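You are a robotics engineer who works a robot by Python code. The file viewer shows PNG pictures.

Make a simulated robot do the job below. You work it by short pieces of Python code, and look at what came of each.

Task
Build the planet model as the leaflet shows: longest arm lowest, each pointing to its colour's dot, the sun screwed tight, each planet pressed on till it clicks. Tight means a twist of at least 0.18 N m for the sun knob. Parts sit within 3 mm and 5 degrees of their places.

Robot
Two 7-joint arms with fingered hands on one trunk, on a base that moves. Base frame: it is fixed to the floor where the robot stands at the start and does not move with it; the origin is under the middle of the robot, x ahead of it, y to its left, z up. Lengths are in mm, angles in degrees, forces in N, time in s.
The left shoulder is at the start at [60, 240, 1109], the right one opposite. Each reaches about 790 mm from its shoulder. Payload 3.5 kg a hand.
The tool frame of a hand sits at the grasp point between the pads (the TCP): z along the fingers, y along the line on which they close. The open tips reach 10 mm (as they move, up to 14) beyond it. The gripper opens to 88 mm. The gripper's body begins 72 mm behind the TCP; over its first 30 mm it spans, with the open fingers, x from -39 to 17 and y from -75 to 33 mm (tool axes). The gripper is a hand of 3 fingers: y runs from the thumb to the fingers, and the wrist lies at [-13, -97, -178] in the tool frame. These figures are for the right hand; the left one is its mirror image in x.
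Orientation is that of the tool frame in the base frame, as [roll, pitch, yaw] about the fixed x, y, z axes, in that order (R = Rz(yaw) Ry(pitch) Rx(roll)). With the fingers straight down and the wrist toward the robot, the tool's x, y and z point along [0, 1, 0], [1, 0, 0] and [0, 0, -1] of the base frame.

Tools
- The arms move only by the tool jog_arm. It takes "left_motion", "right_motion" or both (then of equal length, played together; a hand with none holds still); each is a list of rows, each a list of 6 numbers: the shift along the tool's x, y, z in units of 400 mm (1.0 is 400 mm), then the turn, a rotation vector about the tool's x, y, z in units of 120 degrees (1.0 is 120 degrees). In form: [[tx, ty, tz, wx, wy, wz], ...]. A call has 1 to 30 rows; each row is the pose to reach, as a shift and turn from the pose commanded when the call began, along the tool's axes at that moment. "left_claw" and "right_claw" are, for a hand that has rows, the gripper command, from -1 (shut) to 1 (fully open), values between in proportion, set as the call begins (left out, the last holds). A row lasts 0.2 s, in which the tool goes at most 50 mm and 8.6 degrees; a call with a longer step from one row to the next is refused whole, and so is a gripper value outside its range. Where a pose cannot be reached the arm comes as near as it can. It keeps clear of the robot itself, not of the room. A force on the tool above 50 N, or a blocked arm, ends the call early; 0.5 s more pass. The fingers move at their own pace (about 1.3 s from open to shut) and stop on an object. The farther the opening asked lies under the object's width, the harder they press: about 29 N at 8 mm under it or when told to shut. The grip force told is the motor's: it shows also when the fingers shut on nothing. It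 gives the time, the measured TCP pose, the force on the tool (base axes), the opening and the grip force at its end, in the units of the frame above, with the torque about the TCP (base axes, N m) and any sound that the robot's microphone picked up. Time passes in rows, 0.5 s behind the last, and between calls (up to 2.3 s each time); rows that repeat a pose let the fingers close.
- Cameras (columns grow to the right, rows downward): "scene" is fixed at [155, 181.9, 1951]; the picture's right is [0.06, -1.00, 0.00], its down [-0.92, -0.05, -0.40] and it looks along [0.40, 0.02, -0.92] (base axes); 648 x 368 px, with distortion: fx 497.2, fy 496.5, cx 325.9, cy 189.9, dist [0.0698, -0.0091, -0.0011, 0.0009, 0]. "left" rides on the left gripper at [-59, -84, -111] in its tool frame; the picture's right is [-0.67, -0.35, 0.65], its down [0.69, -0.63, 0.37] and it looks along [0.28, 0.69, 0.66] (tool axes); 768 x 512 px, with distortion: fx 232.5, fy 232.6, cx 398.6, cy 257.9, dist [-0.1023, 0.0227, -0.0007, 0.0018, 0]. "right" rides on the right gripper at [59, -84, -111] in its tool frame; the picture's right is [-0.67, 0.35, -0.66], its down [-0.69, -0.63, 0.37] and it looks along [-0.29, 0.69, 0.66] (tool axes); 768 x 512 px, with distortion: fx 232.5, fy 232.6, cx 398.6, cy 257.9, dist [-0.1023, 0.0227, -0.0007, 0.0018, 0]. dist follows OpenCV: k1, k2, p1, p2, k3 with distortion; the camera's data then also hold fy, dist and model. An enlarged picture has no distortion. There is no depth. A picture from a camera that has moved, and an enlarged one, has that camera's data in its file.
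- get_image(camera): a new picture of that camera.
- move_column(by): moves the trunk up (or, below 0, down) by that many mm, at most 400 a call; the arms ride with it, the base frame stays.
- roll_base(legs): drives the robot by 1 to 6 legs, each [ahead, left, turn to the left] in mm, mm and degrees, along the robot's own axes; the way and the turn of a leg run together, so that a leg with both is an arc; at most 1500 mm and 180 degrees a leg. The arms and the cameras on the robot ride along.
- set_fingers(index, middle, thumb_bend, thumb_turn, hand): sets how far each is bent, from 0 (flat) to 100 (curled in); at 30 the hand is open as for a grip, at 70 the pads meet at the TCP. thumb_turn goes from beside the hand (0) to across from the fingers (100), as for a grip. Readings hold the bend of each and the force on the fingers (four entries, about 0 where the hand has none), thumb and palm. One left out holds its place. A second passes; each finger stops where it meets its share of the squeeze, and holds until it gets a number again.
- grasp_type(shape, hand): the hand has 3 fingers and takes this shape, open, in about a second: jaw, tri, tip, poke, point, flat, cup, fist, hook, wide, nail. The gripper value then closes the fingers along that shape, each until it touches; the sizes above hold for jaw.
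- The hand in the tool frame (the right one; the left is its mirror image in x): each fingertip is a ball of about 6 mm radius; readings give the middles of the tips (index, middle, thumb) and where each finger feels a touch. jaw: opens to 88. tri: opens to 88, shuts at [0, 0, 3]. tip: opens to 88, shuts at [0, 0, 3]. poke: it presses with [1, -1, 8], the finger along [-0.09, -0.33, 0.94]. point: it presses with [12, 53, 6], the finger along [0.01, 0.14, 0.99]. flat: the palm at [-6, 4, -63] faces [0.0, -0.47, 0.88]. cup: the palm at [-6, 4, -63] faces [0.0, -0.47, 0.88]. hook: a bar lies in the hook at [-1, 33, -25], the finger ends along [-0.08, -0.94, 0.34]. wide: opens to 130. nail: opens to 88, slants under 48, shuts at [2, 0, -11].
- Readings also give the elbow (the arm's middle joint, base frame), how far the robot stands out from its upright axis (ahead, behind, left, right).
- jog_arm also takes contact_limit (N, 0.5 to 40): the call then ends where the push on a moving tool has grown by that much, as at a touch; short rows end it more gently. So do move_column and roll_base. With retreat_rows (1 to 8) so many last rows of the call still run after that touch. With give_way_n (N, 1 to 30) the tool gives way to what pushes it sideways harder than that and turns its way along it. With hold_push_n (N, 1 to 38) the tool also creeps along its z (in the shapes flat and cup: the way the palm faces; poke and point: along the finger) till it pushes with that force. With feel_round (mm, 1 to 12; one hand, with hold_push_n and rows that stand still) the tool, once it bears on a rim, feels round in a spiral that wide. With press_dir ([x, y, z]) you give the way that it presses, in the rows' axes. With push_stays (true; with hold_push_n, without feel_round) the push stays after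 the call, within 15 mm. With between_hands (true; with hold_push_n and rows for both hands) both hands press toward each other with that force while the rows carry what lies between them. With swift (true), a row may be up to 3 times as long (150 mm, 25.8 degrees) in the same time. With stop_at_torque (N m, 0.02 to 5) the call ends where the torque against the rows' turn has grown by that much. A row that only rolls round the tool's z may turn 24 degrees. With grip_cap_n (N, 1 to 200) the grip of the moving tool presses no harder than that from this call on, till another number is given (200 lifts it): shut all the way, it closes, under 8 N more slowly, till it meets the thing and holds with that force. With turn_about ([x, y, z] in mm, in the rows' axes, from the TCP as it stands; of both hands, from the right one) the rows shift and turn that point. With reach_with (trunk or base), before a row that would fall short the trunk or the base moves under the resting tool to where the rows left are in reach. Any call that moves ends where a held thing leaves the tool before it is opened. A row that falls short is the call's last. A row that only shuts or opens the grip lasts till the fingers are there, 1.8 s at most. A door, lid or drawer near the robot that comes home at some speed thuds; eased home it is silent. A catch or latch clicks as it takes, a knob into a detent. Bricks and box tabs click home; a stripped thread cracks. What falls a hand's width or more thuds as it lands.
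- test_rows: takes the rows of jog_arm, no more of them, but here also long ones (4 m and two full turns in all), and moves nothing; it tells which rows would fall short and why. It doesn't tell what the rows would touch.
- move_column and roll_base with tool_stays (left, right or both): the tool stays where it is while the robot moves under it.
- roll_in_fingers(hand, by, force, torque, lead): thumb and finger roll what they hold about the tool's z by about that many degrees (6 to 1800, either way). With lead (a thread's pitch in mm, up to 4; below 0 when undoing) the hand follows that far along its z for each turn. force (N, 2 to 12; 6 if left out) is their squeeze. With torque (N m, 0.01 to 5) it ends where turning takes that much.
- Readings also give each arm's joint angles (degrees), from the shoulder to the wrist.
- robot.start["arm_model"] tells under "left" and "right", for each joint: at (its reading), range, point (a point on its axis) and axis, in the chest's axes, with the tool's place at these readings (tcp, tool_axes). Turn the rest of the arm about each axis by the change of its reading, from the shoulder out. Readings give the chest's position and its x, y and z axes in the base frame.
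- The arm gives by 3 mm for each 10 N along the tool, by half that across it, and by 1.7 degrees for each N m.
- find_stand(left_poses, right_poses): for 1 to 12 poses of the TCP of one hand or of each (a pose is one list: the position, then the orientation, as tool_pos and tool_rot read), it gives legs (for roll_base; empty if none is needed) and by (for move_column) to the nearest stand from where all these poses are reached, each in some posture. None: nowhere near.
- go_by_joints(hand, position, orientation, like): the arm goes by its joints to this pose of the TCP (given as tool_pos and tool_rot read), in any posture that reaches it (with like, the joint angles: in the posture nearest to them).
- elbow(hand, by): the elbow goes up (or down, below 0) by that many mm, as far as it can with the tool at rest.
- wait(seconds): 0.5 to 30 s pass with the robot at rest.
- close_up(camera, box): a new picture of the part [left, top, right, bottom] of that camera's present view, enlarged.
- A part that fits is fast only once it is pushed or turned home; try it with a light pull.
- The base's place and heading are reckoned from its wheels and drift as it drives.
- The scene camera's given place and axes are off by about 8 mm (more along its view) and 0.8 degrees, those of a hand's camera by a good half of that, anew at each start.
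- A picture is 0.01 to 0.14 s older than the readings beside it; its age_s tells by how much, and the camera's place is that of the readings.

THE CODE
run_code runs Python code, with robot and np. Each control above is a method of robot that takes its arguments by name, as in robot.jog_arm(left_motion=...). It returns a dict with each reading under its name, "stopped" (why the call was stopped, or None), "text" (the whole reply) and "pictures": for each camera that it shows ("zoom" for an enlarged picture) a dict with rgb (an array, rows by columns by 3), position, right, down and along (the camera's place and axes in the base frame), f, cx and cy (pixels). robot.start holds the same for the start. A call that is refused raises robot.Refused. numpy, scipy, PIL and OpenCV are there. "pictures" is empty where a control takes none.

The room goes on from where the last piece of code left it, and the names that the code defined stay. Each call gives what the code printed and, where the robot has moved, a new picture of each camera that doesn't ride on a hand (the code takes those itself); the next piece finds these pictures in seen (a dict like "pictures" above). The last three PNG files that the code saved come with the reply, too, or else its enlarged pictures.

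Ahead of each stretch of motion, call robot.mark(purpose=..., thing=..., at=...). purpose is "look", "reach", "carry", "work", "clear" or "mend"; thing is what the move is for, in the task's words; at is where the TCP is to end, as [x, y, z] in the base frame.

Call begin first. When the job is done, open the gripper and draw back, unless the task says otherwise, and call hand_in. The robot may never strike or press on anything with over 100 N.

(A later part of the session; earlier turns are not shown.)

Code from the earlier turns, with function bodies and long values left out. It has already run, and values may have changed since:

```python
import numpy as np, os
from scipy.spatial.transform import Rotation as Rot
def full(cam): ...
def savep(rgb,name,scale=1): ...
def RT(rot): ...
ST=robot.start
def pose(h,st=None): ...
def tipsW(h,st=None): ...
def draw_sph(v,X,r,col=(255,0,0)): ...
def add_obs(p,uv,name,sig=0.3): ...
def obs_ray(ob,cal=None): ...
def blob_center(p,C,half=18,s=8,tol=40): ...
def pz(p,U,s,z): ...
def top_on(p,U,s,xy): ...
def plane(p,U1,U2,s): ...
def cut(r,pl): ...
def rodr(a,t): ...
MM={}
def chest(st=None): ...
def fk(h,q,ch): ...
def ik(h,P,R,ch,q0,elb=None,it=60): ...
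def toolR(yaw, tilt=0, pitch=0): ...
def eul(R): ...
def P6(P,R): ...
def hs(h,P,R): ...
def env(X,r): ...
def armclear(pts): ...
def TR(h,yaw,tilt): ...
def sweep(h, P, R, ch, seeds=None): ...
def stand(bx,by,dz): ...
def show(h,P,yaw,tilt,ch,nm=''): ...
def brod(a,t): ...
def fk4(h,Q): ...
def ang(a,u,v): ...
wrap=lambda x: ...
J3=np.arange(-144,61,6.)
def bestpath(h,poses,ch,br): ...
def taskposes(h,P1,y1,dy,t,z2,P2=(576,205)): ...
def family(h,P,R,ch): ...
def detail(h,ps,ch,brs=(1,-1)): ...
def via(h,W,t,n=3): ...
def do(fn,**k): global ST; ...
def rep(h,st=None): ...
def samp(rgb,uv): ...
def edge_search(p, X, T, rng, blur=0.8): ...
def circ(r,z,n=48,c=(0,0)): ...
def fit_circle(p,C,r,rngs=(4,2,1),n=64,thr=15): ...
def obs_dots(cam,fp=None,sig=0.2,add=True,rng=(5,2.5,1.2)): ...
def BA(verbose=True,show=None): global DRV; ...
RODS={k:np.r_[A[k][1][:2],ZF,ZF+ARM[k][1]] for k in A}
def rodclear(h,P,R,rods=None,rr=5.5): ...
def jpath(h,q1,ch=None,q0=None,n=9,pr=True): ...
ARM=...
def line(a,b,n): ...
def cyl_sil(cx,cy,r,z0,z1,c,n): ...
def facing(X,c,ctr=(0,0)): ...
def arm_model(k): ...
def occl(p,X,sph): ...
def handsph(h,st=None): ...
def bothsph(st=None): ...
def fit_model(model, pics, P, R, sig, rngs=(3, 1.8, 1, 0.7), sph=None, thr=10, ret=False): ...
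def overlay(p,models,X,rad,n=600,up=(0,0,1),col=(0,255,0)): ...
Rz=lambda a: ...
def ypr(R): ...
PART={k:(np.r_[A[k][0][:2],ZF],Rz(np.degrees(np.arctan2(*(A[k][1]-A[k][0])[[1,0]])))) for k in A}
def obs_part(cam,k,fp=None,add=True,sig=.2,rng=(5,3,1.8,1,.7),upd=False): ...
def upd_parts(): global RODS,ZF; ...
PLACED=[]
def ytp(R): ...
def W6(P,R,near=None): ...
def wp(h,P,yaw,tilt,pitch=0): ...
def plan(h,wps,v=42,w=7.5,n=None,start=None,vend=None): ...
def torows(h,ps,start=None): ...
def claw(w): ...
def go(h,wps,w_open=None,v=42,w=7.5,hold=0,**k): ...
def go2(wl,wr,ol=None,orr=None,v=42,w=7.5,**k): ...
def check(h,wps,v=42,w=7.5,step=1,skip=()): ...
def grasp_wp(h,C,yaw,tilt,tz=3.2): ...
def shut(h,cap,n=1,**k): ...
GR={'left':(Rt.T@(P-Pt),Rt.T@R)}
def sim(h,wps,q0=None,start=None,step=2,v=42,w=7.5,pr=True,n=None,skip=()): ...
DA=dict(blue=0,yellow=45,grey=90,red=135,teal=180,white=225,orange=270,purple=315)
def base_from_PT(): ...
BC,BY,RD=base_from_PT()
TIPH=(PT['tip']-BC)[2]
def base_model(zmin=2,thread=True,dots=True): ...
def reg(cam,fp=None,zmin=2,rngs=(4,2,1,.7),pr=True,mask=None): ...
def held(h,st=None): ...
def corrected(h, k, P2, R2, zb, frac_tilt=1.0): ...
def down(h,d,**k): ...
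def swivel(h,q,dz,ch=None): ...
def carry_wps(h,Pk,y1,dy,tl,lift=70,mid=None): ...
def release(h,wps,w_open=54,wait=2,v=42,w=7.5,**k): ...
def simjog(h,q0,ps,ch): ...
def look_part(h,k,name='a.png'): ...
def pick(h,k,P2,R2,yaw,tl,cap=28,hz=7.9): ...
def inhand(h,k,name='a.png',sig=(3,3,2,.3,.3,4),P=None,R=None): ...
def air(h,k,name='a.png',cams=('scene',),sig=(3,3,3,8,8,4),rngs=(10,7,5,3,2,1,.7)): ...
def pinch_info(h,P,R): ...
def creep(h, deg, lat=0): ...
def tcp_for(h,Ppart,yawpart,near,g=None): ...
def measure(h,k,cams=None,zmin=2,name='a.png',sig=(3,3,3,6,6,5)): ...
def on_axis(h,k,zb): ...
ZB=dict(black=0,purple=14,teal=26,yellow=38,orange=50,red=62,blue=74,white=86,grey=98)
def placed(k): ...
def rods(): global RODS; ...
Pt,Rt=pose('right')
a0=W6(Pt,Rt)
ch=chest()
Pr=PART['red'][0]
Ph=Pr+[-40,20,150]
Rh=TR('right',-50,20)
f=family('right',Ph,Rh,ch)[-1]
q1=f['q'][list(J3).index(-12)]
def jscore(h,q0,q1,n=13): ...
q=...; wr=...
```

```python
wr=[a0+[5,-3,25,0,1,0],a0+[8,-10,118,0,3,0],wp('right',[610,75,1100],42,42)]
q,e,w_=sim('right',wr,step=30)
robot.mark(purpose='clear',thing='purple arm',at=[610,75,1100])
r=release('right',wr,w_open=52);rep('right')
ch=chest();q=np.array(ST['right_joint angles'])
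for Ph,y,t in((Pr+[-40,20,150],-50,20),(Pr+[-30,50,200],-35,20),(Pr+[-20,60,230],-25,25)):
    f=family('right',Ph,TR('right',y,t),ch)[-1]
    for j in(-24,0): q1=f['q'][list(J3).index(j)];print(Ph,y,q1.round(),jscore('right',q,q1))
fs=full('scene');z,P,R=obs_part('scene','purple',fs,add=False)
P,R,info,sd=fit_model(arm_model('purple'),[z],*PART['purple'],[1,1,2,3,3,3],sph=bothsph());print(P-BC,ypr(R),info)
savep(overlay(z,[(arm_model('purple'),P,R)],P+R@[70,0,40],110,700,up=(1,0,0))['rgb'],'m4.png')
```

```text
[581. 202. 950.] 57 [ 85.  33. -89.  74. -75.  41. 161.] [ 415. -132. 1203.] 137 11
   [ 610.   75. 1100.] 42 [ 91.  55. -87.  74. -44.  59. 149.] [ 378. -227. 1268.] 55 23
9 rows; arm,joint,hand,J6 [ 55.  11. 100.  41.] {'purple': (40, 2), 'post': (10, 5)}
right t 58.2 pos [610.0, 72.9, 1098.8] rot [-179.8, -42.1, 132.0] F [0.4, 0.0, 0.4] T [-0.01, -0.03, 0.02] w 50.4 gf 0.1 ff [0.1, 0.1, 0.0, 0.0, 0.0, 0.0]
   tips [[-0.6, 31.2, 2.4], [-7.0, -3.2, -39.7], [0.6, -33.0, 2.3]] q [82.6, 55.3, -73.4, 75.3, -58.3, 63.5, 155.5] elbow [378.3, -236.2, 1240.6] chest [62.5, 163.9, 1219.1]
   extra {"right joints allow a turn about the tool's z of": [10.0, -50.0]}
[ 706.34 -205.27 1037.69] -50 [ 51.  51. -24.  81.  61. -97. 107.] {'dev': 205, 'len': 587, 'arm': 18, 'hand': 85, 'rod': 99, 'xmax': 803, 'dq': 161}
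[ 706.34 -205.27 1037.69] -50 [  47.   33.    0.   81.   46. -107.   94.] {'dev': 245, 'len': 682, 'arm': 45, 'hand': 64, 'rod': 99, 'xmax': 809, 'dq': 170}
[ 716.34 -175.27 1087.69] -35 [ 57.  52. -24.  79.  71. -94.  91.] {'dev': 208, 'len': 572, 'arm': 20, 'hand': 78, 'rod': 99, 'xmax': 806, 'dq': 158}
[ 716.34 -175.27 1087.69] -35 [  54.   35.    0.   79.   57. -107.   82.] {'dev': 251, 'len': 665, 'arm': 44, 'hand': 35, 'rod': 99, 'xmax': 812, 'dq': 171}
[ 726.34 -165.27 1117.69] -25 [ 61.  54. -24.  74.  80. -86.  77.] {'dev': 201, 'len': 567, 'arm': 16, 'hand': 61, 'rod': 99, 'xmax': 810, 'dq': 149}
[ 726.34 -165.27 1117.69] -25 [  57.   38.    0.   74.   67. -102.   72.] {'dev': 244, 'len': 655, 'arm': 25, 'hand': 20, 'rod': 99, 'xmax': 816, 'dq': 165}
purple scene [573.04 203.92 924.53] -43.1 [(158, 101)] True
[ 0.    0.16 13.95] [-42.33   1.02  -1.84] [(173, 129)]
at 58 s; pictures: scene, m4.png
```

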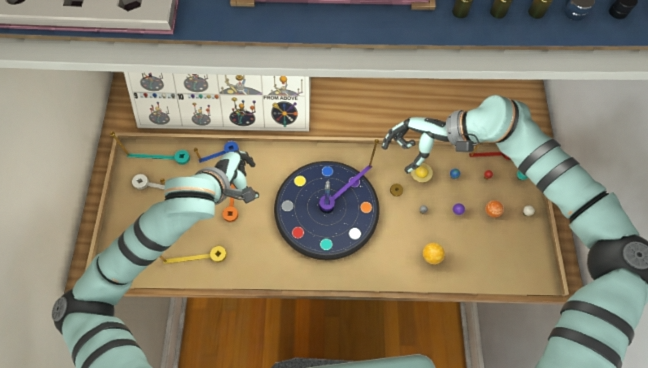

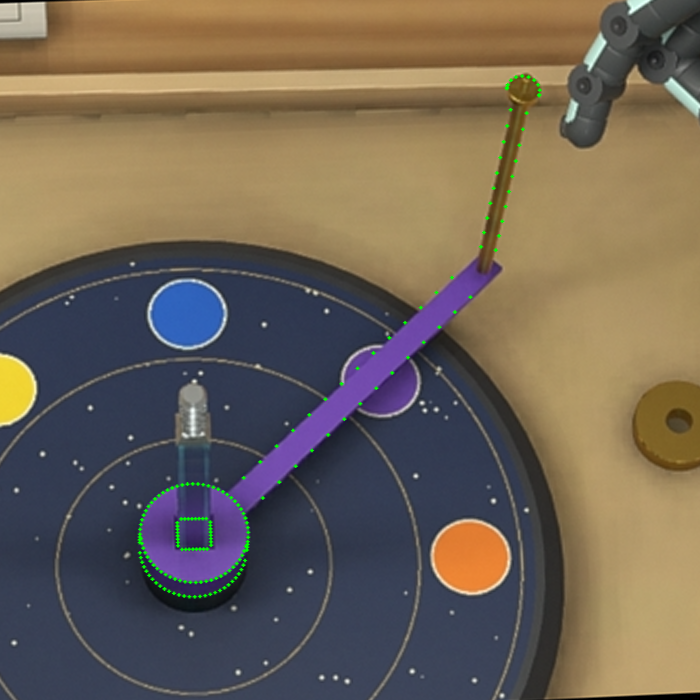

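```python
Phov=Pr+[-8,8,110];out=[]
for P in([720,-60,1100],[740,-100,1120],[700,-20,1090],[740,-130,1080],[760,-60,1140],[690,-100,1060]):
    for y,t,pt in((0,20,0),(-25,20,0),(10,35,0),(-10,25,-20),(-30,20,-25)):
        R=toolR(y,t,pt);f=family('right',P,R,ch)[-1]
        for j in(-36,-18,0):
            i=list(J3).index(j)
            if f['sc'][i]<10: continue
            s=jscore('right',q,f['q'][i],9)
            if s['dev']>185 or s['hand']<50 or s['rod']<40: continue
            qq,e,w_=sim('right',[wp('right',Phov,-52,20),wp('right',Pr+[0,0,12],-52,20)],f['q'][i],(np.array(P,float),R),pr=False)
            out.append((round(s['len']+np.linalg.norm(Phov-P)),P,y,t,pt,j,s,w_.round(),qq.round()))
for o in sorted(out,key=lambda o:o[0]-3*min(o[7][0],30))[:8]: print(o)
```

```text
(570, [740, -130, 1080], -30, 20, -25, -36, {'dev': 158, 'len': 450, 'arm': 32, 'hand': 113, 'rod': 99, 'xmax': 783, 'dq': 148}, array([31., 51., 63., 66.]), array([ 53.,  42., -36.,  53.,  46., -66.,  98.]))
(556, [690, -100, 1060], -30, 20, -25, -36, {'dev': 144, 'len': 415, 'arm': 25, 'hand': 113, 'rod': 99, 'xmax': 745, 'dq': 159}, array([23., 43., 63., 66.]), array([ 52.,  41., -35.,  53.,  46., -66.,  98.]))
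(604, [740, -130, 1080], -10, 25, -20, -18, {'dev': 173, 'len': 484, 'arm': 27, 'hand': 98, 'rod': 99, 'xmax': 785, 'dq': 129}, array([28., 51., 63., 68.]), array([ 50.,  37., -24.,  53.,  40., -69.,  93.]))
(574, [690, -100, 1060], -10, 25, -20, -18, {'dev': 150, 'len': 433, 'arm': 17, 'hand': 113, 'rod': 99, 'xmax': 743, 'dq': 135}, array([18., 45., 63., 69.]), array([ 50.,  37., -24.,  53.,  40., -69.,  93.]))
(617, [720, -60, 1100], -30, 20, -25, -36, {'dev': 168, 'len': 428, 'arm': 45, 'hand': 111, 'rod': 99, 'xmax': 768, 'dq': 164}, array([37., 50., 63., 67.]), array([ 52.,  41., -33.,  53.,  45., -67.,  97.]))
(590, [700, -20, 1090], -10, 25, -20, -36, {'dev': 147, 'len': 369, 'arm': 32, 'hand': 113, 'rod': 99, 'xmax': 741, 'dq': 140}, array([21., 45., 63., 65.]), array([ 53.,  43., -39.,  53.,  48., -65.,  99.]))
(618, [690, -100, 1060], -30, 20, -25, -18, {'dev': 162, 'len': 477, 'arm': 45, 'hand': 113, 'rod': 99, 'xmax': 747, 'dq': 160}, array([75., 43., 63., 70.]), array([ 48.,  33., -14.,  53.,  34., -70.,  88.]))
(620, [740, -100, 1120], -30, 20, -25, -36, {'dev': 168, 'len': 451, 'arm': 45, 'hand': 96, 'rod': 99, 'xmax': 784, 'dq': 156}, array([34., 51., 63., 66.]), array([ 53.,  42., -36.,  53.,  46., -66.,  98.]))
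at 58 s; pictures: none, as the robot has not moved
```

```python
def gbj(h,P,R,q): 
    r=do('go_by_joints',hand=h,position=[float(x) for x in P],orientation=eul(R).tolist(),like=[float(x) for x in q]);rep(h);print('   asked',np.round(q),r['stands out']);return r
P=[740,-130,1080];R=toolR(-30,20,-25);f=family('right',P,R,ch)[-1];q1=f['q'][list(J3).index(-24)];print(jscore('right',q,q1))
robot.mark(purpose='reach',thing='red arm',at=(Pr+[0,0,11]).tolist())
gbj('right',P,R,q1)
ch=chest();q=np.array(ST['left_joint angles']);Pk=PART['teal'][0];out=[]
for P in([680,470,1080],[700,500,1060],[660,420,1100],[700,440,1120],[690,530,1040],[640,470,1080]):
    for y,t,pt in((29,-24,0),(20,-24,-15),(40,-24,-15),(29,-35,-10),(10,-30,0),(50,-24,0)):
        R=toolR(y,t,pt);f=family('left',P,R,ch)[1]
        for j in(-126,-108,-90,-72):
            i=list(J3).index(j)
            if f['sc'][i]<5: continue
            s=jscore('left',q,f['q'][i],9)
            if s['dev']>190 or s['hand']<50 or s['rod']<40 or s['arm']<20: continue
            qq,e,w_=sim('left',[wp('left',Pk+[0,0,60],29,24),wp('left',Pk+[0,0,12],29,24)],f['q'][i],(np.array(P,float),R),pr=False)
            qc,e,w3=sim('left',carry_wps('left',Pk,29,92.3,24),qq,e,pr=False)
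            out.append((min(w_[1],w3[1]),round(s['len']+np.linalg.norm(Pk-P)),P,y,t,pt,j,s,w_.round(),w3.round(),qq.round()))
for o in sorted(out,key=lambda o:o[1]-10*min(o[0],20))[:8]: print(o)
```

```text
{'dev': 174, 'len': 487, 'arm': 45, 'hand': 109, 'rod': 99, 'xmax': 785, 'dq': 150}
right t 61.6 pos [740.5, -130.4, 1079.6] rot [154.9, -19.9, 60.2] F [-1.1, -0.7, 0.0] T [0.0, -0.04, 0.0] w 50.4 gf 0.0 ff [0.0, 0.0, 0.0, 0.0, 0.0, 0.1]
   tips [[-0.6, 31.2, 2.4], [-7.0, -3.2, -39.7], [0.6, -33.0, 2.3]] q [51.2, 44.4, -27.6, 90.5, 34.8, -86.3, 102.3] elbow [337.9, -238.8, 1097.3] chest [64.9, 164.1, 1218.1]
   asked [ 50.  41. -24.  89.  32. -87.  99.] [704.0, 251.0, 519.0, 482.0]
(np.float64(13.014683656571918), 623, [700, 500, 1060], 10, -30, 0, -108, {'dev': 173, 'len': 441, 'arm': 63, 'hand': 129, 'rod': 99, 'xmax': 752, 'dq': 269}, array([ 58.,  13., 135.,  13.]), array([ 44.,  20., 111.,  13.]), array([  83.,   66., -117.,   73., -129.,   13.,  -78.]))
(np.float64(16.61770029440362), 674, [700, 500, 1060], 10, -30, 0, -90, {'dev': 190, 'len': 492, 'arm': 51, 'hand': 116, 'rod': 99, 'xmax': 747, 'dq': 262}, array([ 47.,  17., 135.,  20.]), array([ 48.,  17., 111.,  21.]), array([  74.,   68., -102.,   73., -124.,   20.,  -94.]))
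(np.float64(21.232533167253266), 747, [700, 440, 1120], 10, -30, 0, -108, {'dev': 186, 'len': 487, 'arm': 27, 'hand': 69, 'rod': 99, 'xmax': 729, 'dq': 249}, array([32., 21., 75., 14.]), array([ 45.,  22., 111.,  14.]), array([  82.,   66., -115.,   73., -128.,   14.,  -80.]))
(np.float64(-27.645617233367233), 626, [680, 470, 1080], 10, -30, 0, -126, {'dev': 175, 'len': 415, 'arm': 56, 'hand': 109, 'rod': 99, 'xmax': 729, 'dq': 262}, array([ 61., -10., 116.,   5.]), array([ 40., -28., 111.,   4.]), array([  96.,   57., -145.,   73.,  -28.,   -7., -149.]))
(np.float64(-39.3851042628757), 543, [690, 530, 1040], 10, -30, 0, -126, {'dev': 141, 'len': 388, 'arm': 70, 'hand': 108, 'rod': 99, 'xmax': 725, 'dq': 127}, array([ 77.,  -1., 111.,   3.]), array([ 40., -39., 111.,   5.]), array([  90.,   62., -131.,   73.,   31.,   -7.,  142.]))
at 62 s; pictures: scene
```

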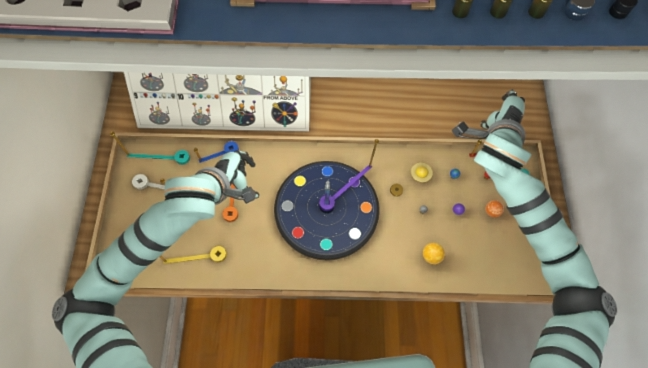

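```python
for P,y,t in(([700,500,1060],10,-30),([700,510,1050],18,-30),([700,520,1045],24,-30),([700,520,1045],18,-34)):
    R=toolR(y,t,0);f=family('left',P,R,ch)[1]
    for j in(-114,-102): q1=f['q'][list(J3).index(j)];print(P,y,t,q1.round(),jscore('left',q,q1))
P=[700,510,1050];R=toolR(18,-30,0);q1=family('left',P,R,ch)[1]['q'][list(J3).index(-108)]
robot.mark(purpose='reach',thing='teal arm',at=(Pk+[0,0,11]).tolist())
try: gbj('left',P,R,q1)
except robot.Refused as e: print('refused',e)
```

```text
[700, 500, 1060] 10 -30 [  99.   73. -114.   75.  -49.   26. -171.] {'dev': 167, 'len': 424, 'arm': 68, 'hand': 129, 'rod': 99, 'xmax': 752, 'dq': 273}
[700, 500, 1060] 10 -30 [  92.   74. -102.   75.  -63.   30. -164.] {'dev': 179, 'len': 462, 'arm': 58, 'hand': 125, 'rod': 99, 'xmax': 750, 'dq': 266}
[700, 510, 1050] 18 -30 [  98.   74. -114.   79.  -70.   22. -143.] {'dev': 178, 'len': 457, 'arm': 63, 'hand': 134, 'rod': 99, 'xmax': 743, 'dq': 245}
[700, 510, 1050] 18 -30 [  91.   75. -102.   79.  -81.   27. -140.] {'dev': 188, 'len': 491, 'arm': 53, 'hand': 130, 'rod': 99, 'xmax': 740, 'dq': 242}
[700, 520, 1045] 24 -30 [  98.   75. -114.   81.  -88.   22. -122.] {'dev': 188, 'len': 490, 'arm': 60, 'hand': 133, 'rod': 99, 'xmax': 735, 'dq': 224}
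[700, 520, 1045] 24 -30 [  90.   76. -102.   81.  -96.   27. -122.] {'dev': 196, 'len': 517, 'arm': 50, 'hand': 133, 'rod': 99, 'xmax': 732, 'dq': 224}
[700, 520, 1045] 18 -34 [  96.   75. -114.   77.  -52.   19. -158.] {'dev': 160, 'len': 416, 'arm': 58, 'hand': 125, 'rod': 99, 'xmax': 751, 'dq': 261}
[700, 520, 1045] 18 -34 [  89.   76. -102.   77.  -67.   23. -150.] {'dev': 173, 'len': 454, 'arm': 49, 'hand': 125, 'rod': 99, 'xmax': 748, 'dq': 253}
left t 65.4 pos [699.0, 511.2, 1049.6] rot [179.9, 30.1, 107.9] F [-0.2, -0.3, 0.4] T [0.04, 0.0, -0.02] w 52.9 gf 0.0 ff [0.0, 0.0, 0.0, 0.0, 0.0, 0.0]
   tips [[0.9, 32.1, 2.5], [7.8, -4.0, -40.1], [0.5, -33.4, 2.3]] q [92.9, 75.6, -104.9, 79.9, -80.0, 25.5, -139.1] elbow [307.3, 630.8, 1292.7] chest [65.4, 164.6, 1217.8]
   asked [  94.   75. -108.   79.  -76.   24. -141.] [704.0, 251.0, 538.0, 482.0]
at 65 s; pictures: scene
```

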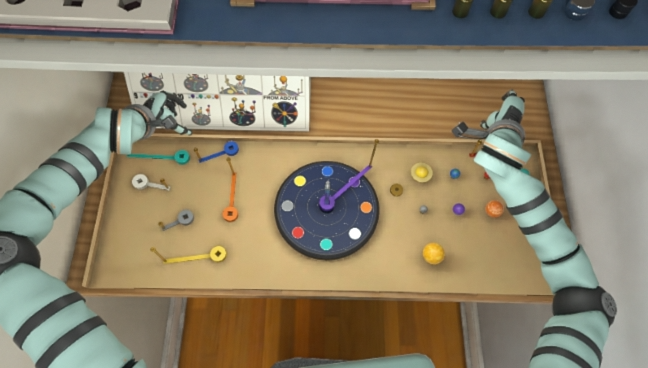

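```python
def simjog(h,q0,ps,ch):
    q=np.array(q0,float);out=[];rg=MM[h]['rg']
    for P,R in ps:
        for _ in range(3):
            p,r,pts,axs=fk(h,q,ch)
            e=np.r_[P-p,200*Rot.from_matrix(R@r.T).as_rotvec()];J=np.r_[np.cross(axs,p-pts).T,200*axs.T]
            Ji=J.T@np.linalg.inv(J@J.T+25*np.eye(6));g=np.maximum(0,rg[:,0]+8-q)-np.maximum(0,q-rg[:,1]+8)
            q=q+np.degrees(Ji@e)+0.3*(np.eye(7)-np.linalg.pinv(J)@J)@g
        out.append((q.copy(),fk(h,q,ch)[2][3]))
    return out
y1=31;tl=26
wl=[wp('left',Pk+[0,-4,80],y1-1,tl),wp('left',Pk+[0,0,36],y1,tl)]
q,e,w_=sim('left',wl,step=3)
q,e,w_=sim('left',[wp('left',Pk+[0,0,11],y1,tl)],q,e,step=30)
q,e,w_=sim('left',carry_wps('left',Pk,y1,92.3,tl-3),q,e,step=3,skip=('teal',))
q,e,w_=sim('left',[wp('left',[573,204,948],y1+92.3,tl-3)],q,e,step=30,skip=('teal',))
```

```text
[ 697.  517. 1042.] 20 [  93.   76. -107.   80.  -83.   24. -134.] [ 309.  628. 1295.] 54 38
   [685. 553. 953.] 30 [  88.   72. -115.   80. -121.   18.  -87.] [ 322.  623. 1269.] 59 32
   [685. 556. 924.] 31 [  82.   69. -111.   77. -128.   17.  -81.] [ 326.  622. 1246.] 60 36
6 rows; arm,joint,hand,J6 [ 54.  30. 137.  17.] {'blue': (20, 16), 'white': (35, 11)}
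   [685. 556. 917.] 31 [  81.   69. -110.   76. -129.   17.  -81.] [ 327.  621. 1241.] 61 35
   [685. 556. 899.] 31 [  78.   67. -108.   74. -132.   17.  -78.] [ 330.  619. 1226.] 63 32
3 rows; arm,joint,hand,J6 [ 61.  32. 137.  17.] {'blue': (21, 16), 'white': (17, 3)}
   [685. 556. 913.] 31 [  81.   68. -111.   76. -130.   18.  -81.] [ 329.  619. 1239.] 63 34
   [ 672.  514. 1008.] 43 [  99.   73. -115.   94. -137.   46.  -73.] [ 320.  615. 1308.] 67 27
   [ 647.  437. 1037.] 66 [ 108.   61. -115.  102. -142.   80.  -55.] [ 357.  560. 1336.] 74 22
   [ 622.  357. 1055.] 88 [ 113.   44. -113.   96. -133.  104.  -44.] [ 394.  471. 1349.] 52 31
   [ 595.  275. 1067.] 111 [ 115.   25. -111.   78. -123.  123.  -39.] [ 407.  374. 1341.] 45 36
   [ 573.  204. 1063.] 123 [ 116.   10. -111.   59. -118.  135.  -39.] [ 399.  298. 1316.] 60 29
16 rows; arm,joint,hand,J6 [ 45.  21. 109.  18.] {'blue': (21, 16), 'white': (30, 3), 'orange': (42, 16), 'post': (20, 16)}
   [ 573.  204. 1051.] 123 [ 114.    9. -111.   59. -118.  134.  -38.] [ 401.  298. 1308.] 68 30
   [573. 204. 948.] 123 [ 101.    3. -112.   51. -122.  126.  -31.] [ 406.  288. 1230.] 130 26
5 rows; arm,joint,hand,J6 [ 68.  26. 127. 126.] {'post': (8, 5), 'purple': (33, 13)}
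at 65 s; pictures: none, as the robot has not moved
```

```python
r=go('left',wl,v=32,w=6);rep('left')
P2,R2=look_part('left','teal','m5.png')
```

```text
left t 67.9 pos [686.0, 555.0, 924.2] rot [-179.9, 25.6, 120.9] F [-0.3, -0.5, 1.3] T [-0.04, 0.01, -0.03] w 52.9 gf 0.1 ff [0.1, 0.0, 0.0, 0.0, 0.0, 0.1]
   tips [[0.9, 32.1, 2.5], [7.8, -4.0, -40.1], [0.5, -33.4, 2.3]] q [82.1, 69.8, -110.0, 77.7, -127.6, 19.0, -83.3] elbow [325.4, 619.0, 1244.9] chest [65.3, 164.6, 1217.8]
   extra {"left joints allow a turn about the tool's z of": [80.0, -90.0]}
teal [685.5  554.75 887.99] [90.6  0.  -0. ] [(83, 71), (57, 46)] [0.22 0.15 0.4 ] was [685.25 555.54 887.69]
at 68 s; pictures: scene, m5.png
```

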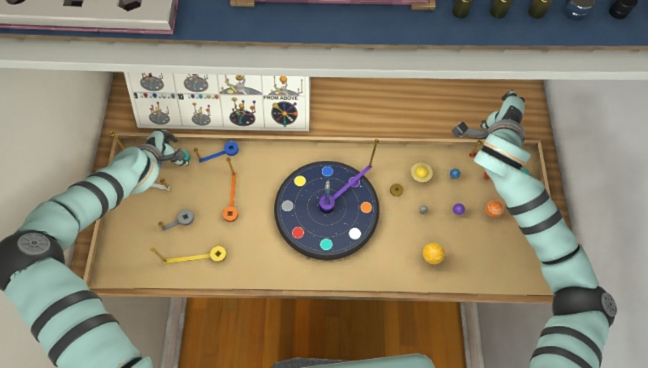

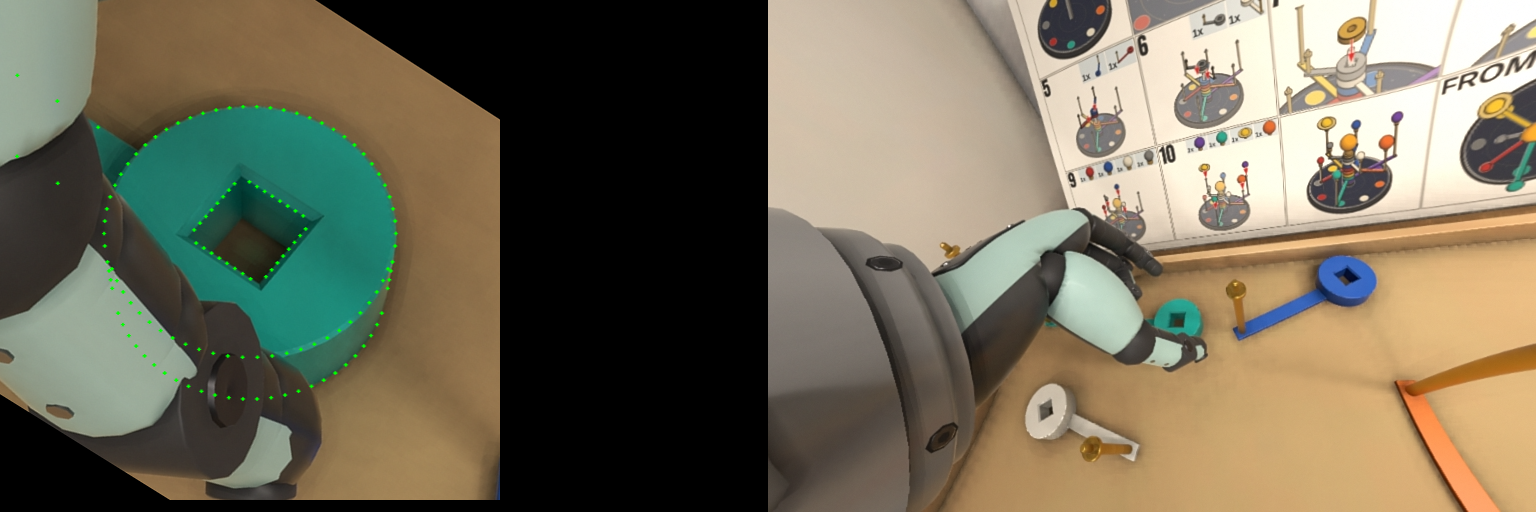

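```python
r=pick('left','teal',P2,R2,y1,tl,hz=7.7)
P3,R3=inhand('left','teal',P=P2,R=R2,name='m6.png')
```

```text
left t 71.0 pos [684.6, 554.6, 898.2] rot [180.0, 26.3, 120.9] F [0.6, -0.7, 0.0] T [0.03, 0.01, 0.0] w 29.7 gf 25.9 ff [14.9, 0.0, 0.0, 0.0, 14.9, 0.0]
   tips [[1.9, 19.0, 3.3], [5.8, -4.1, -42.1], [0.3, -21.5, 2.6]] q [76.6, 68.1, -106.2, 75.1, -132.5, 17.4, -79.6] elbow [325.7, 622.7, 1224.3] chest [63.2, 164.0, 1217.4]
   extra {'left_mean force': [-0.17, 0.08, 0.09], 'left_touch': [[0.5, 15.8, 3.1], None, [1.0, -17.8, 2.0]], 'right_mean force': [0.01, 0.04, 0.05], "left joints allow a turn about the tool's z of": [70.0, -90.0]}
teal held [684.24 555.77 889.42] [89.79  0.09 -0.25] [(85, 72), (65, 47)] mid in tool [1.38 0.28 0.19] sd [0.23 0.16 0.34 0.2  0.26 0.21]
at 71 s; pictures: scene, m6.png
```

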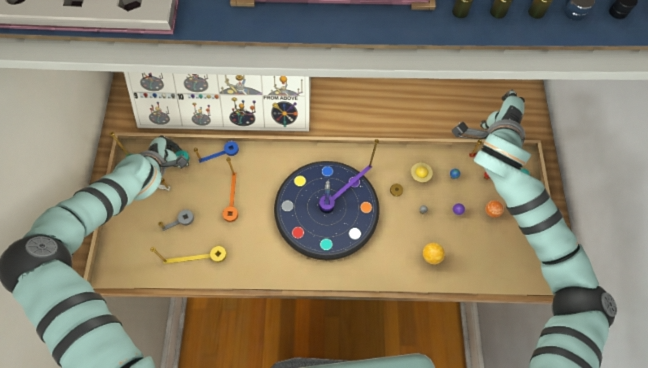

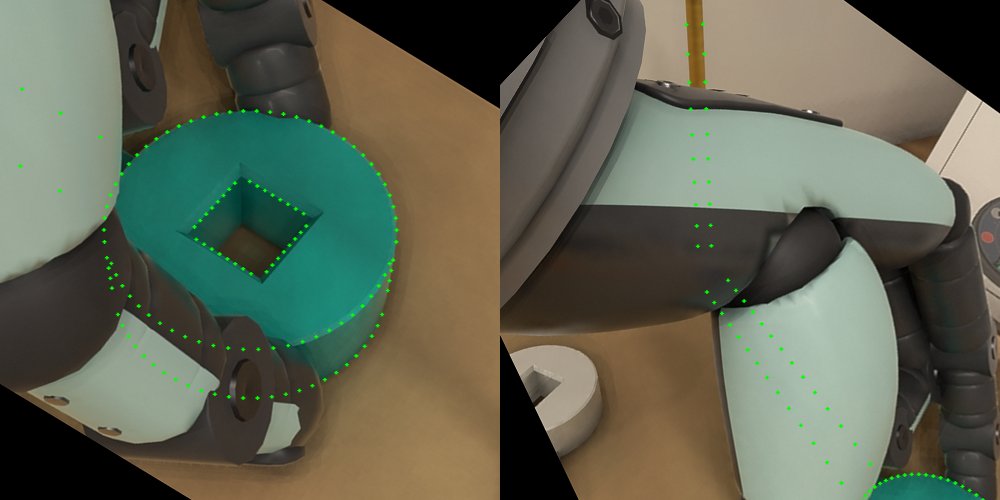

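```python
def carry(h,k,droop=2.,lift=65,mid=None,gap=8,run=True,midf=.55):
    Pt,Rt=pose(h);P,R=held(h);a0=W6(Pt,Rt);dy=wrap(BY+DA.get(k,0)-ypr(R)[0]) if not isinstance(k,tuple) else 0
    g=tcp_for(h,BC+[0,0,TIPH+gap],BY+DA.get(k,0),a0[0+3]+dy,creep(h,droop) if droop else None)
    a=a0+[0,0,lift,0,0,0];m=a+(g-a)*midf;m[2]=g[2]-8
    if mid is not None: m[:3]=mid
    n=g+(a-g)*.07;n[2]=g[2]+5
    wps=[a0+[0,0,14,0,0,0],a+(g-a)*.04,m,n,g]
    q,e,w_=sim(h,wps,step=40,skip=(k,))
    if run:
        robot.mark(purpose='carry',thing=k+' arm',at=(g[:3]-[0,0,TIPH+gap-ZB[k]]).tolist())
        r=go(h,wps);rep(h)
        if droop: GR[h]=creep(h,droop)
    return wps
carry('left','teal',3,run=False);
```

```text
[685. 555. 912.] 31 [  79.   68. -108.   75. -129.   17.  -82.] [ 325.  620. 1234.] 61 35
   [ 574.  204. 1059.] 124 [ 113.   10. -107.   58. -126.  140.  -42.] [ 402.  303. 1303.] 66 24
16 rows; arm,joint,hand,J6 [ 53.  15. 115.  17.] {'blue': (16, 16), 'white': (28, 3), 'orange': (36, 16), 'post': (18, 16)}
at 71 s; pictures: none, as the robot has not moved
```

```python
wps=carry('left','teal',3,run=False)
_,_,w_=sim('left',wps,pr=False)
if w_[0]>15 and w_[1]>8:
    carry('left','teal',3)
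    P2,R2=measure('left','teal',zmin=28,name='m7.png')
```

```text
[685. 555. 912.] 31 [  79.   68. -108.   75. -129.   17.  -82.] [ 325.  620. 1234.] 61 35
   [ 574.  204. 1059.] 124 [ 113.   10. -107.   58. -126.  140.  -42.] [ 402.  303. 1303.] 66 24
16 rows; arm,joint,hand,J6 [ 53.  15. 115.  17.] {'blue': (16, 16), 'white': (28, 3), 'orange': (36, 16), 'post': (18, 16)}
   [685. 555. 912.] 31 [  79.   68. -108.   75. -129.   17.  -82.] [ 325.  620. 1234.] 61 35
   [ 574.  204. 1059.] 124 [ 113.   10. -107.   58. -126.  140.  -42.] [ 402.  303. 1303.] 66 24
16 rows; arm,joint,hand,J6 [ 53.  15. 115.  17.] {'blue': (16, 16), 'white': (28, 3), 'orange': (36, 16), 'post': (18, 16)}
left t 75.5 pos [578.6, 206.4, 1059.1] rot [180.0, 23.7, -146.3] F [0.0, -0.5, -1.4] T [0.0, -0.07, -0.02] w 23.5 gf 27.9 ff [24.9, 0.1, 0.0, 0.0, 24.3, 0.1]
   tips [[0.2, 17.9, 3.5], [7.4, -2.7, -49.0], [0.6, -20.0, 2.4]] q [113.8, 10.2, -109.1, 58.5, -122.4, 137.0, -40.0] elbow [398.9, 303.4, 1308.2] chest [63.9, 162.1, 1218.7]
   extra {'left_touch': [[0.1, 15.8, 2.4], None, [0.0, -16.9, 1.8]], "left joints allow a turn about the tool's z of": [190.0, -180.0]}
reg left d [-1.12  1.36 -0.15] axis top d [-1.03  1.38 -0.15] [-0.05  0.04  0.01] [(139, 127)] [0.11 0.11 0.35]
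reg scene d [-0.02  0.12 -0.03] axis top d [-0.02  0.12 -0.03] [-0.01  0.   -0.  ] [(101, 89)] [0.25 0.17 0.49]
teal offset from axis [ 3.82 -1.79] bottom above base 138.06 yaw err -0.02 tilt [-7.54 -3.88] droop 7.72 [(66, 56), (46, 43), (7, 1), (67, 58)] sd [0.14 0.15 0.25 0.23 0.22 0.1 ]
   pinch height 7.46 lateral 6.19 mid [ 5.82 -0.6   0.44]
at 75 s; pictures: scene, m7.png
```

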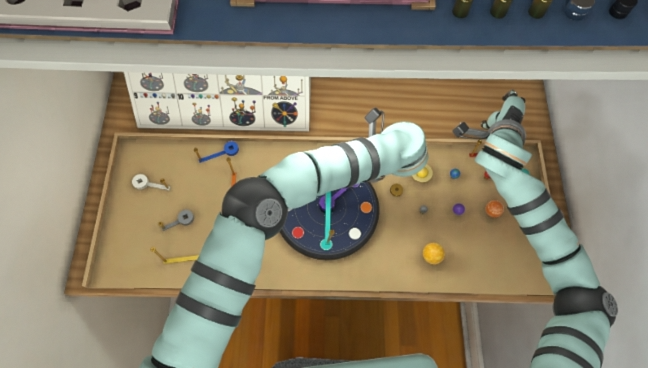

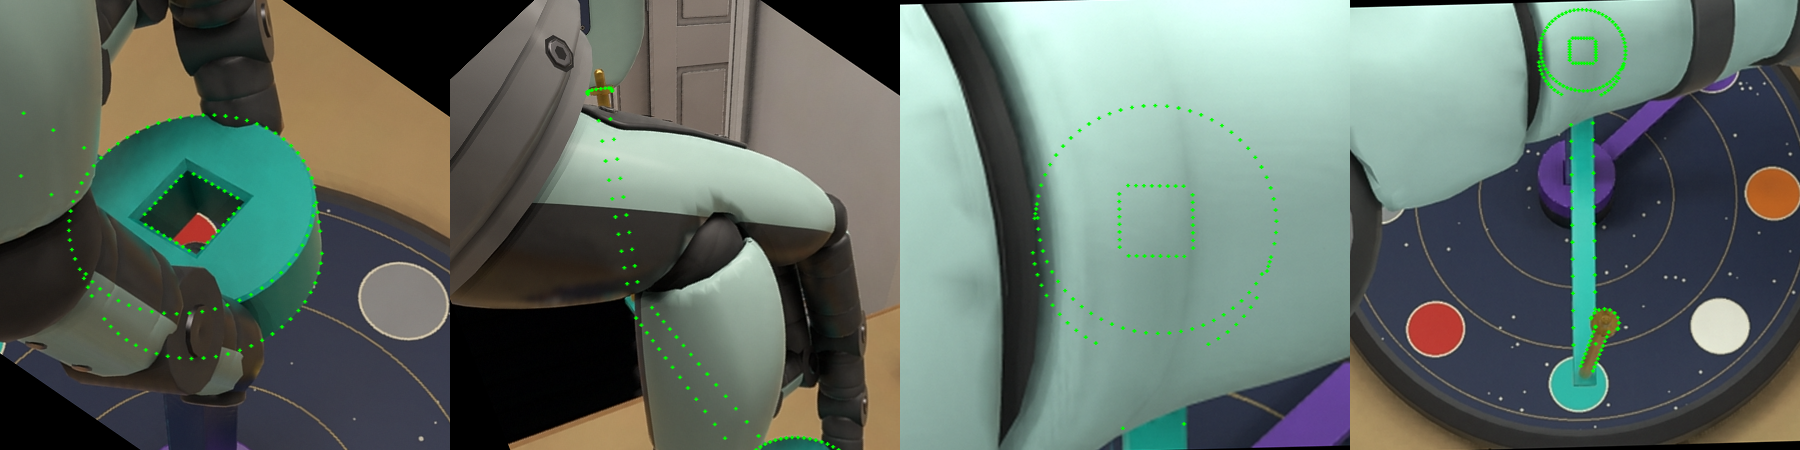

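```python
def thread_on(h,k,zb=97,lim=7):
    w1=on_axis(h,k,TIPH+3.5);w2=on_axis(h,k,zb);print(w1)
    r=go(h,[w1,w1-[0,0,4,0,0,0],w2],v=8,w=3.5,contact_limit=lim,give_way_n=2);rep(h);return r
r=thread_on('left','teal')
P2,R2=measure('left','teal',zmin=28,name='m8.png')
```

```text
[ 576.06  208.86 1055.72  123.15  -15.28   -0.98]
left t 78.1 pos [575.6, 207.3, 1018.0] rot [178.8, 15.3, -146.6] F [1.4, 0.4, -0.1] T [0.01, -0.01, -0.04] w 23.6 gf 28.3 ff [25.1, 0.0, 0.1, 0.0, 25.5, 0.0]
   tips [[0.2, 17.9, 3.5], [7.4, -2.7, -49.0], [-1.1, -20.3, 2.0]] q [108.5, 8.8, -109.4, 53.1, -119.2, 135.0, -44.9] elbow [409.6, 306.9, 1280.7] chest [64.3, 161.9, 1218.7]
   extra {'left_touch': [[0.6, 15.8, 3.3], None, [0.5, -17.1, 1.3]], "left joints allow a turn about the tool's z of": [190.0, -180.0]}
reg left d [0.68 2.61 0.56] axis top d [0.78 2.7  0.56] [-0.04  0.05  0.04] [(148, 132)] [0.11 0.1  0.29]
reg scene d [-0.03  0.03 -0.03] axis top d [-0.02  0.03 -0.03] [-0.04  0.   -0.  ] [(102, 79)] [0.26 0.2  0.49]
teal offset from axis [-0.17  0.46] bottom above base 96.25 yaw err -1.46 tilt [ 0.14 -2.64] droop -0.1 [(67, 55), (38, 24), (27, 16), (52, 18)] sd [0.16 0.14 0.2  0.35 0.54 0.21]
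   pinch height 8.12 lateral 2.72 mid [2.66 0.67 2.05]
at 78 s; pictures: scene, m8.png
```

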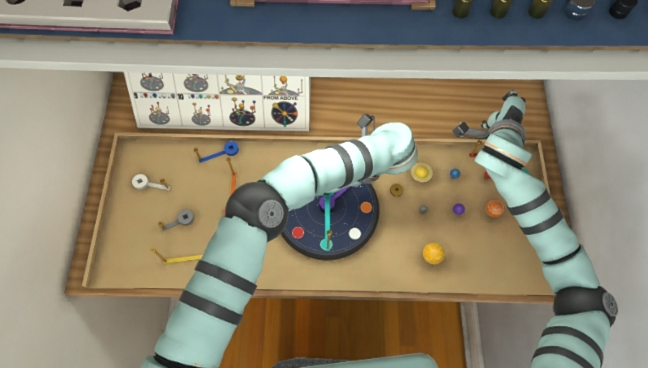

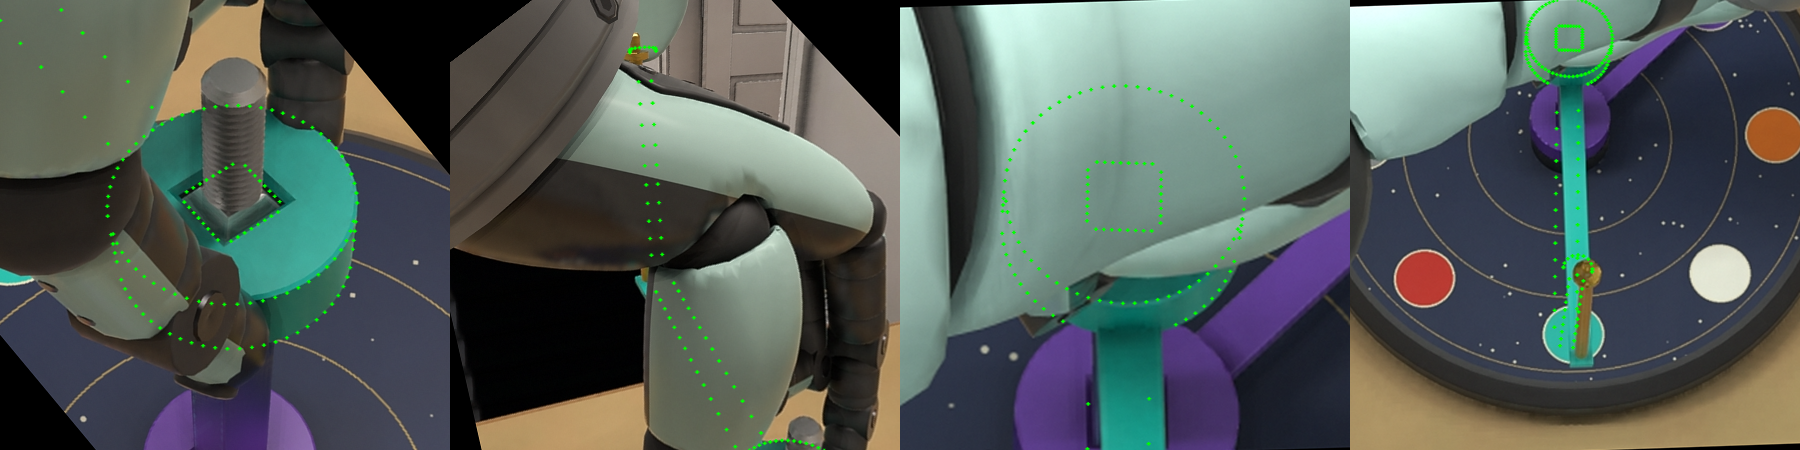

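```python
def slide(h,k,zb_now,tl=None,over=1.5,lim=8):
    Pt,Rt=pose(h);a=W6(Pt,Rt);d=zb_now-ZB[k]+over;wps=[]
    if tl is not None and tl>abs(a[4])+1:
        b=a.copy();b[4]=tl*(1 if h=='right' else -1);c=np.array([0,0,2.6]);b[:3]=Pt+Rt@c-toolR(*b[3:])@c
        wps=[b-[0,0,min(24,d*.7),0,0,0]];a=b
    wps.append(a-[0,0,d,0,0,0])
    r=go(h,wps,v=10,w=3,contact_limit=lim,give_way_n=2);rep(h);return r
r=slide('left','teal',96.25,24)
P2,R2=measure('left','teal',zmin=60,name='m9.png')
```

```text
left t 81.6 pos [574.6, 207.6, 946.9] rot [179.2, 23.9, -146.5] F [3.0, 1.1, 4.5] T [0.0, 0.03, -0.01] w 23.9 gf 28.2 ff [26.1, 0.0, 0.1, 0.0, 25.8, 0.1]
   tips [[0.2, 17.9, 3.5], [7.4, -2.7, -49.0], [-2.4, -20.7, 2.8]] q [100.5, 3.0, -111.1, 50.9, -124.3, 128.0, -31.8] elbow [401.9, 289.8, 1229.7] chest [63.9, 162.2, 1218.8]
   extra {'left_touch': [[0.4, 16.3, 2.4], None, [-1.2, -16.4, 1.0]], "left joints allow a turn about the tool's z of": [140.0, -170.0]}
reg left d [ 0.27  1.1  -0.27] axis top d [ 0.41  1.11 -0.27] [-0.11  0.06  0.01] [(172, 123)] [0.1  0.09 0.2 ]
reg scene d [-0.03  0.09 -0.  ] axis top d [-0.03  0.09 -0.  ] [ 0.02 -0.    0.  ] [(101, 78)] [0.27 0.18 0.49]
teal offset from axis [-0.73  1.71] bottom above base 24.76 yaw err -1.14 tilt [ 0.44 -5.67] droop -0.31 [(46, 42), (27, 24), (1, 0), (24, 12)] sd [0.31 0.41 0.61 0.36 0.35 0.23]
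   pinch height 9.33 lateral 3.72 mid [ 3.96 -0.21  2.52]
at 82 s; pictures: scene, m9.png
```

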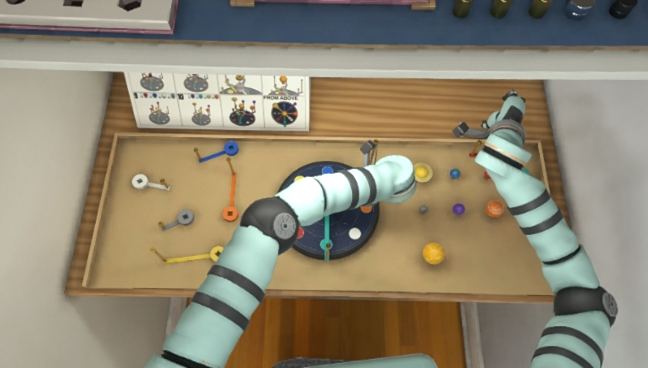

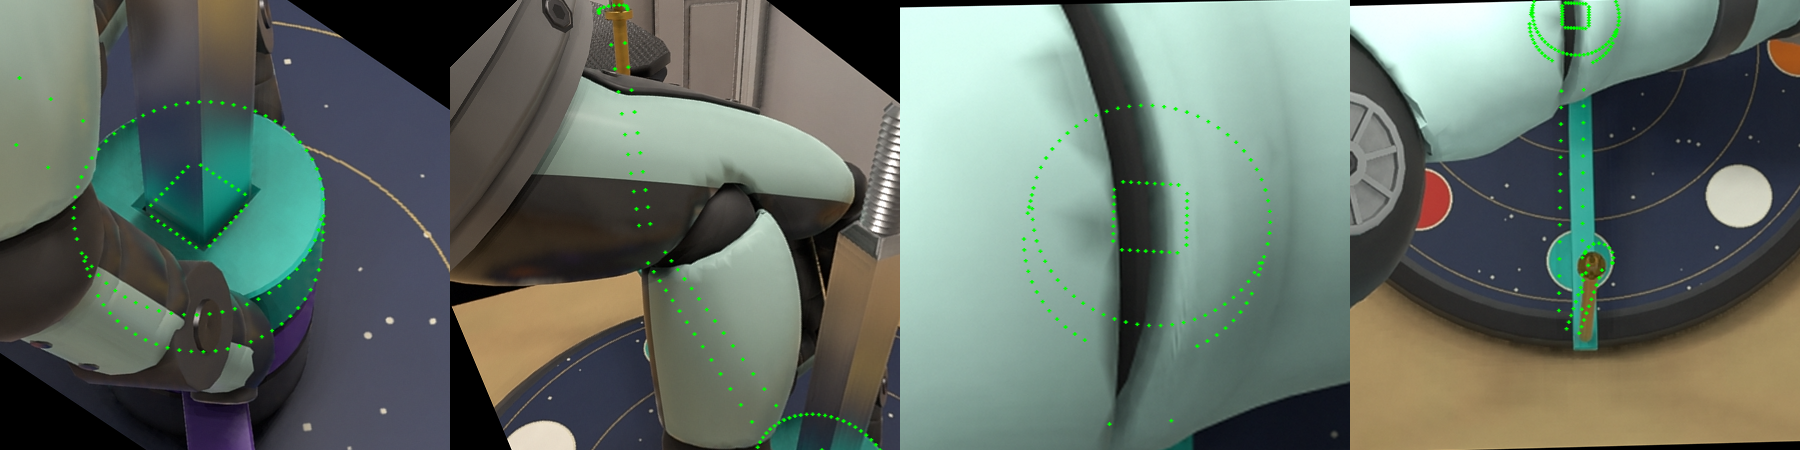

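```python
placed('teal')
def retreat(h,top=1075):
    Pt,Rt=pose(h);a=W6(Pt,Rt);l=np.radians(a[3]+(90 if h=='left' else -90));u=np.array([np.cos(l),np.sin(l),0,0,0,0])
    return [a+5*u+[0,0,22,0,0,0],a+9*u+[0,0,top-Pt[2],0,0,0]]
def trial(h,k,y1,tl,pre,q0=None,start=None,pr=False,via=None):
    Pk,Rk=PART[k];dy=wrap(BY+DA[k]-ypr(Rk)[0])
    wps=list(pre)+list(via or [])+[wp(h,Pk+[0,0,125],y1,tl),wp(h,Pk+[0,0,36],y1,tl)]
    q,e,w1=sim(h,wps,q0,start,pr=pr,step=3)
    qp,e,w2=sim(h,[wp(h,Pk+[0,0,11],y1,tl)],q,e,pr=False);rc=rodclear(h,*e)
    qc,e,w3=sim(h,carry_wps(h,Pk,y1,dy,tl),qp,e,pr=pr,step=3,skip=(k,))
    qd,e,w4=sim(h,[wp(h,BC+[0,0,ZB[k]+11],y1+dy,tl)],qc,e,pr=False)
    R2=dict(RODS);R2[k]=np.r_[(BC+Rz(BY+DA[k])@[ARM[k][0],0,0])[:2],0,BC[2]+136];R2.pop('post')
    print(k,y1,tl,'reach',w1.round(),'carry',np.minimum(w3,w4).round(),'pick',qp.round(),'place',qd.round(),rc,rodclear(h,*e,R2))
    return qd,e
fs=full('scene')
pre=retreat('left')
for y1 in(45,60):
    qd,e=trial('left','yellow',y1,26,pre,via=[wp('left',[520,340,1090],y1+25,26)])
    a=W6(*e);pre2=[a+[0,0,22,0,0,0],a+[0,8,1075-a[2],0,0,0]]
    for y2 in(40,55): trial('left','orange',y2,22,pre2,qd,e)
```

```text
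yellow 45 26 reach [ 31. -31. 100.  81.] carry [ 32. -33. 125.  32.] pick [  85.   73. -128.  137. -199.   85.  -33.] place [  94.   50. -108.  107. -153.   34.  -72.] {} {'teal': (29, 13)}
orange 40 22 reach [ 64. -10. 119.  31.] carry [ 20. -11. 108.   7.] pick [  91.   65. -123.  119. -177.   66.  -41.] place [ 113.   36. -137.   86. -141.  -28.  -67.] {} {}
orange 55 22 reach [ 71.  -3. 119.  31.] carry [ 33.  -2. 109.   4.] pick [ 100.   54. -133.  117. -168.   74.  -25.] place [ 112.   41. -132.   95. -143.   -8.  -68.] {} {}
yellow 60 26 reach [ 49. -20. 100.  92.] carry [ 69. -20. 135.  36.] pick [ 103.   51. -147.  135. -185.   90.   -4.] place [ 107.   42. -122.  110. -164.   45.  -41.] {} {'teal': (30, 13)}
orange 40 22 reach [ 70. -10. 127.  39.] carry [ 22. -11. 108.   3.] pick [  98.   61. -133.  118. -177.   63.  -31.] place [ 112.   37. -135.   86. -145.  -28.  -64.] {} {}
orange 55 22 reach [ 71.   0. 128.  40.] carry [ 33.  -1. 109.   4.] pick [ 105.   50. -141.  117. -166.   69.  -16.] place [ 112.   42. -131.   95. -146.   -8.  -65.] {} {}
at 82 s; pictures: none, as the robot has not moved
```

```python
ch=chest();Pk=PART['yellow'][0];out=[]
for Pw,yw,tw in(([590,330,1090],60,30),([620,380,1080],35,30),([580,300,1100],80,30),([640,400,1080],20,30)):
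    q,e,w0=sim('left',pre+[wp('left',Pw,yw,tw)],pr=False);print(Pw,q.round(),w0.round())
    for P in([560,430,1060],[600,420,1080],[520,430,1050],[640,420,1080]):
        for y,t,pt in((45,-26,0),(20,-26,0),(30,-26,-25),(0,-26,-15)):
            R=toolR(y,t,pt);f=family('left',P,R,ch)[-1]
            for j in(-24,-6,12):
                i=list(J3).index(j)
                if f['sc'][i]<10: continue
                s=jscore('left',q,f['q'][i],9)
                if s['dev']>190 or s['hand']<50 or s['rod']<30 or s['arm']<20: continue
                out.append((round(s['len']+np.linalg.norm(Pk-P)+np.linalg.norm(BC[:2]-Pw[:2])),Pw,yw,P,y,t,pt,j,s,f['q'][i].round()))
for o in sorted(out,key=lambda o:o[0])[:10]: print(o)
```

```text
[590, 330, 1090] [ 116.   58. -111.  119. -147.   91.  -45.] [48. 17. 99. 91.]
[620, 380, 1080] [ 108.   74. -110.  115. -145.   57.  -64.] [ 51.  15. 104.  57.]
[580, 300, 1100] [ 119.   44. -109.  110. -139.  109.  -37.] [ 44.  25.  92. 109.]
[640, 400, 1080] [ 105.   77. -111.  106. -126.   36.  -86.] [ 50.  17. 104.  36.]
(959, [640, 400, 1080], 20, [640, 420, 1080], 0, -26, -15, -24, {'dev': 155, 'len': 483, 'arm': 34, 'hand': 109, 'rod': 99, 'xmax': 708, 'dq': 198}, array([ 40.,  64., -24., 106.,  72., -62.,  72.]))
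(993, [640, 400, 1080], 20, [600, 420, 1080], 20, -26, 0, -24, {'dev': 185, 'len': 543, 'arm': 32, 'hand': 102, 'rod': 99, 'xmax': 699, 'dq': 206}, array([ 43.,  66., -24., 113.,  80., -86., 100.]))
(1002, [620, 380, 1080], 35, [640, 420, 1080], 0, -26, -15, -24, {'dev': 162, 'len': 551, 'arm': 34, 'hand': 118, 'rod': 99, 'xmax': 693, 'dq': 217}, array([ 40.,  64., -24., 106.,  72., -62.,  72.]))
(1029, [620, 380, 1080], 35, [600, 420, 1080], 20, -26, 0, -24, {'dev': 167, 'len': 604, 'arm': 32, 'hand': 104, 'rod': 99, 'xmax': 679, 'dq': 225}, array([ 43.,  66., -24., 113.,  80., -86., 100.]))
(1070, [640, 400, 1080], 20, [640, 420, 1080], 30, -26, -25, -24, {'dev': 181, 'len': 594, 'arm': 63, 'hand': 108, 'rod': 99, 'xmax': 682, 'dq': 205}, array([  39.,   46.,  -24.,  117.,   38., -103.,  118.]))
(1224, [580, 300, 1100], 80, [640, 420, 1080], 20, -26, 0, -24, {'dev': 185, 'len': 859, 'arm': 57, 'hand': 76, 'rod': 31, 'xmax': 696, 'dq': 217}, array([ 47.,  59., -24., 103.,  79., -87.,  94.]))
(1234, [580, 300, 1100], 80, [600, 420, 1080], 45, -26, 0, -24, {'dev': 145, 'len': 895, 'arm': 62, 'hand': 67, 'rod': 33, 'xmax': 657, 'dq': 227}, array([  45.,   55.,  -24.,  118.,   75., -118.,  138.]))
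(1248, [580, 300, 1100], 80, [560, 430, 1060], 20, -26, 0, -6, {'dev': 174, 'len': 949, 'arm': 48, 'hand': 69, 'rod': 32, 'xmax': 640, 'dq': 218}, array([  28.,   54.,   -6.,  121.,   79., -100.,   98.]))
at 82 s; pictures: none, as the robot has not moved
```

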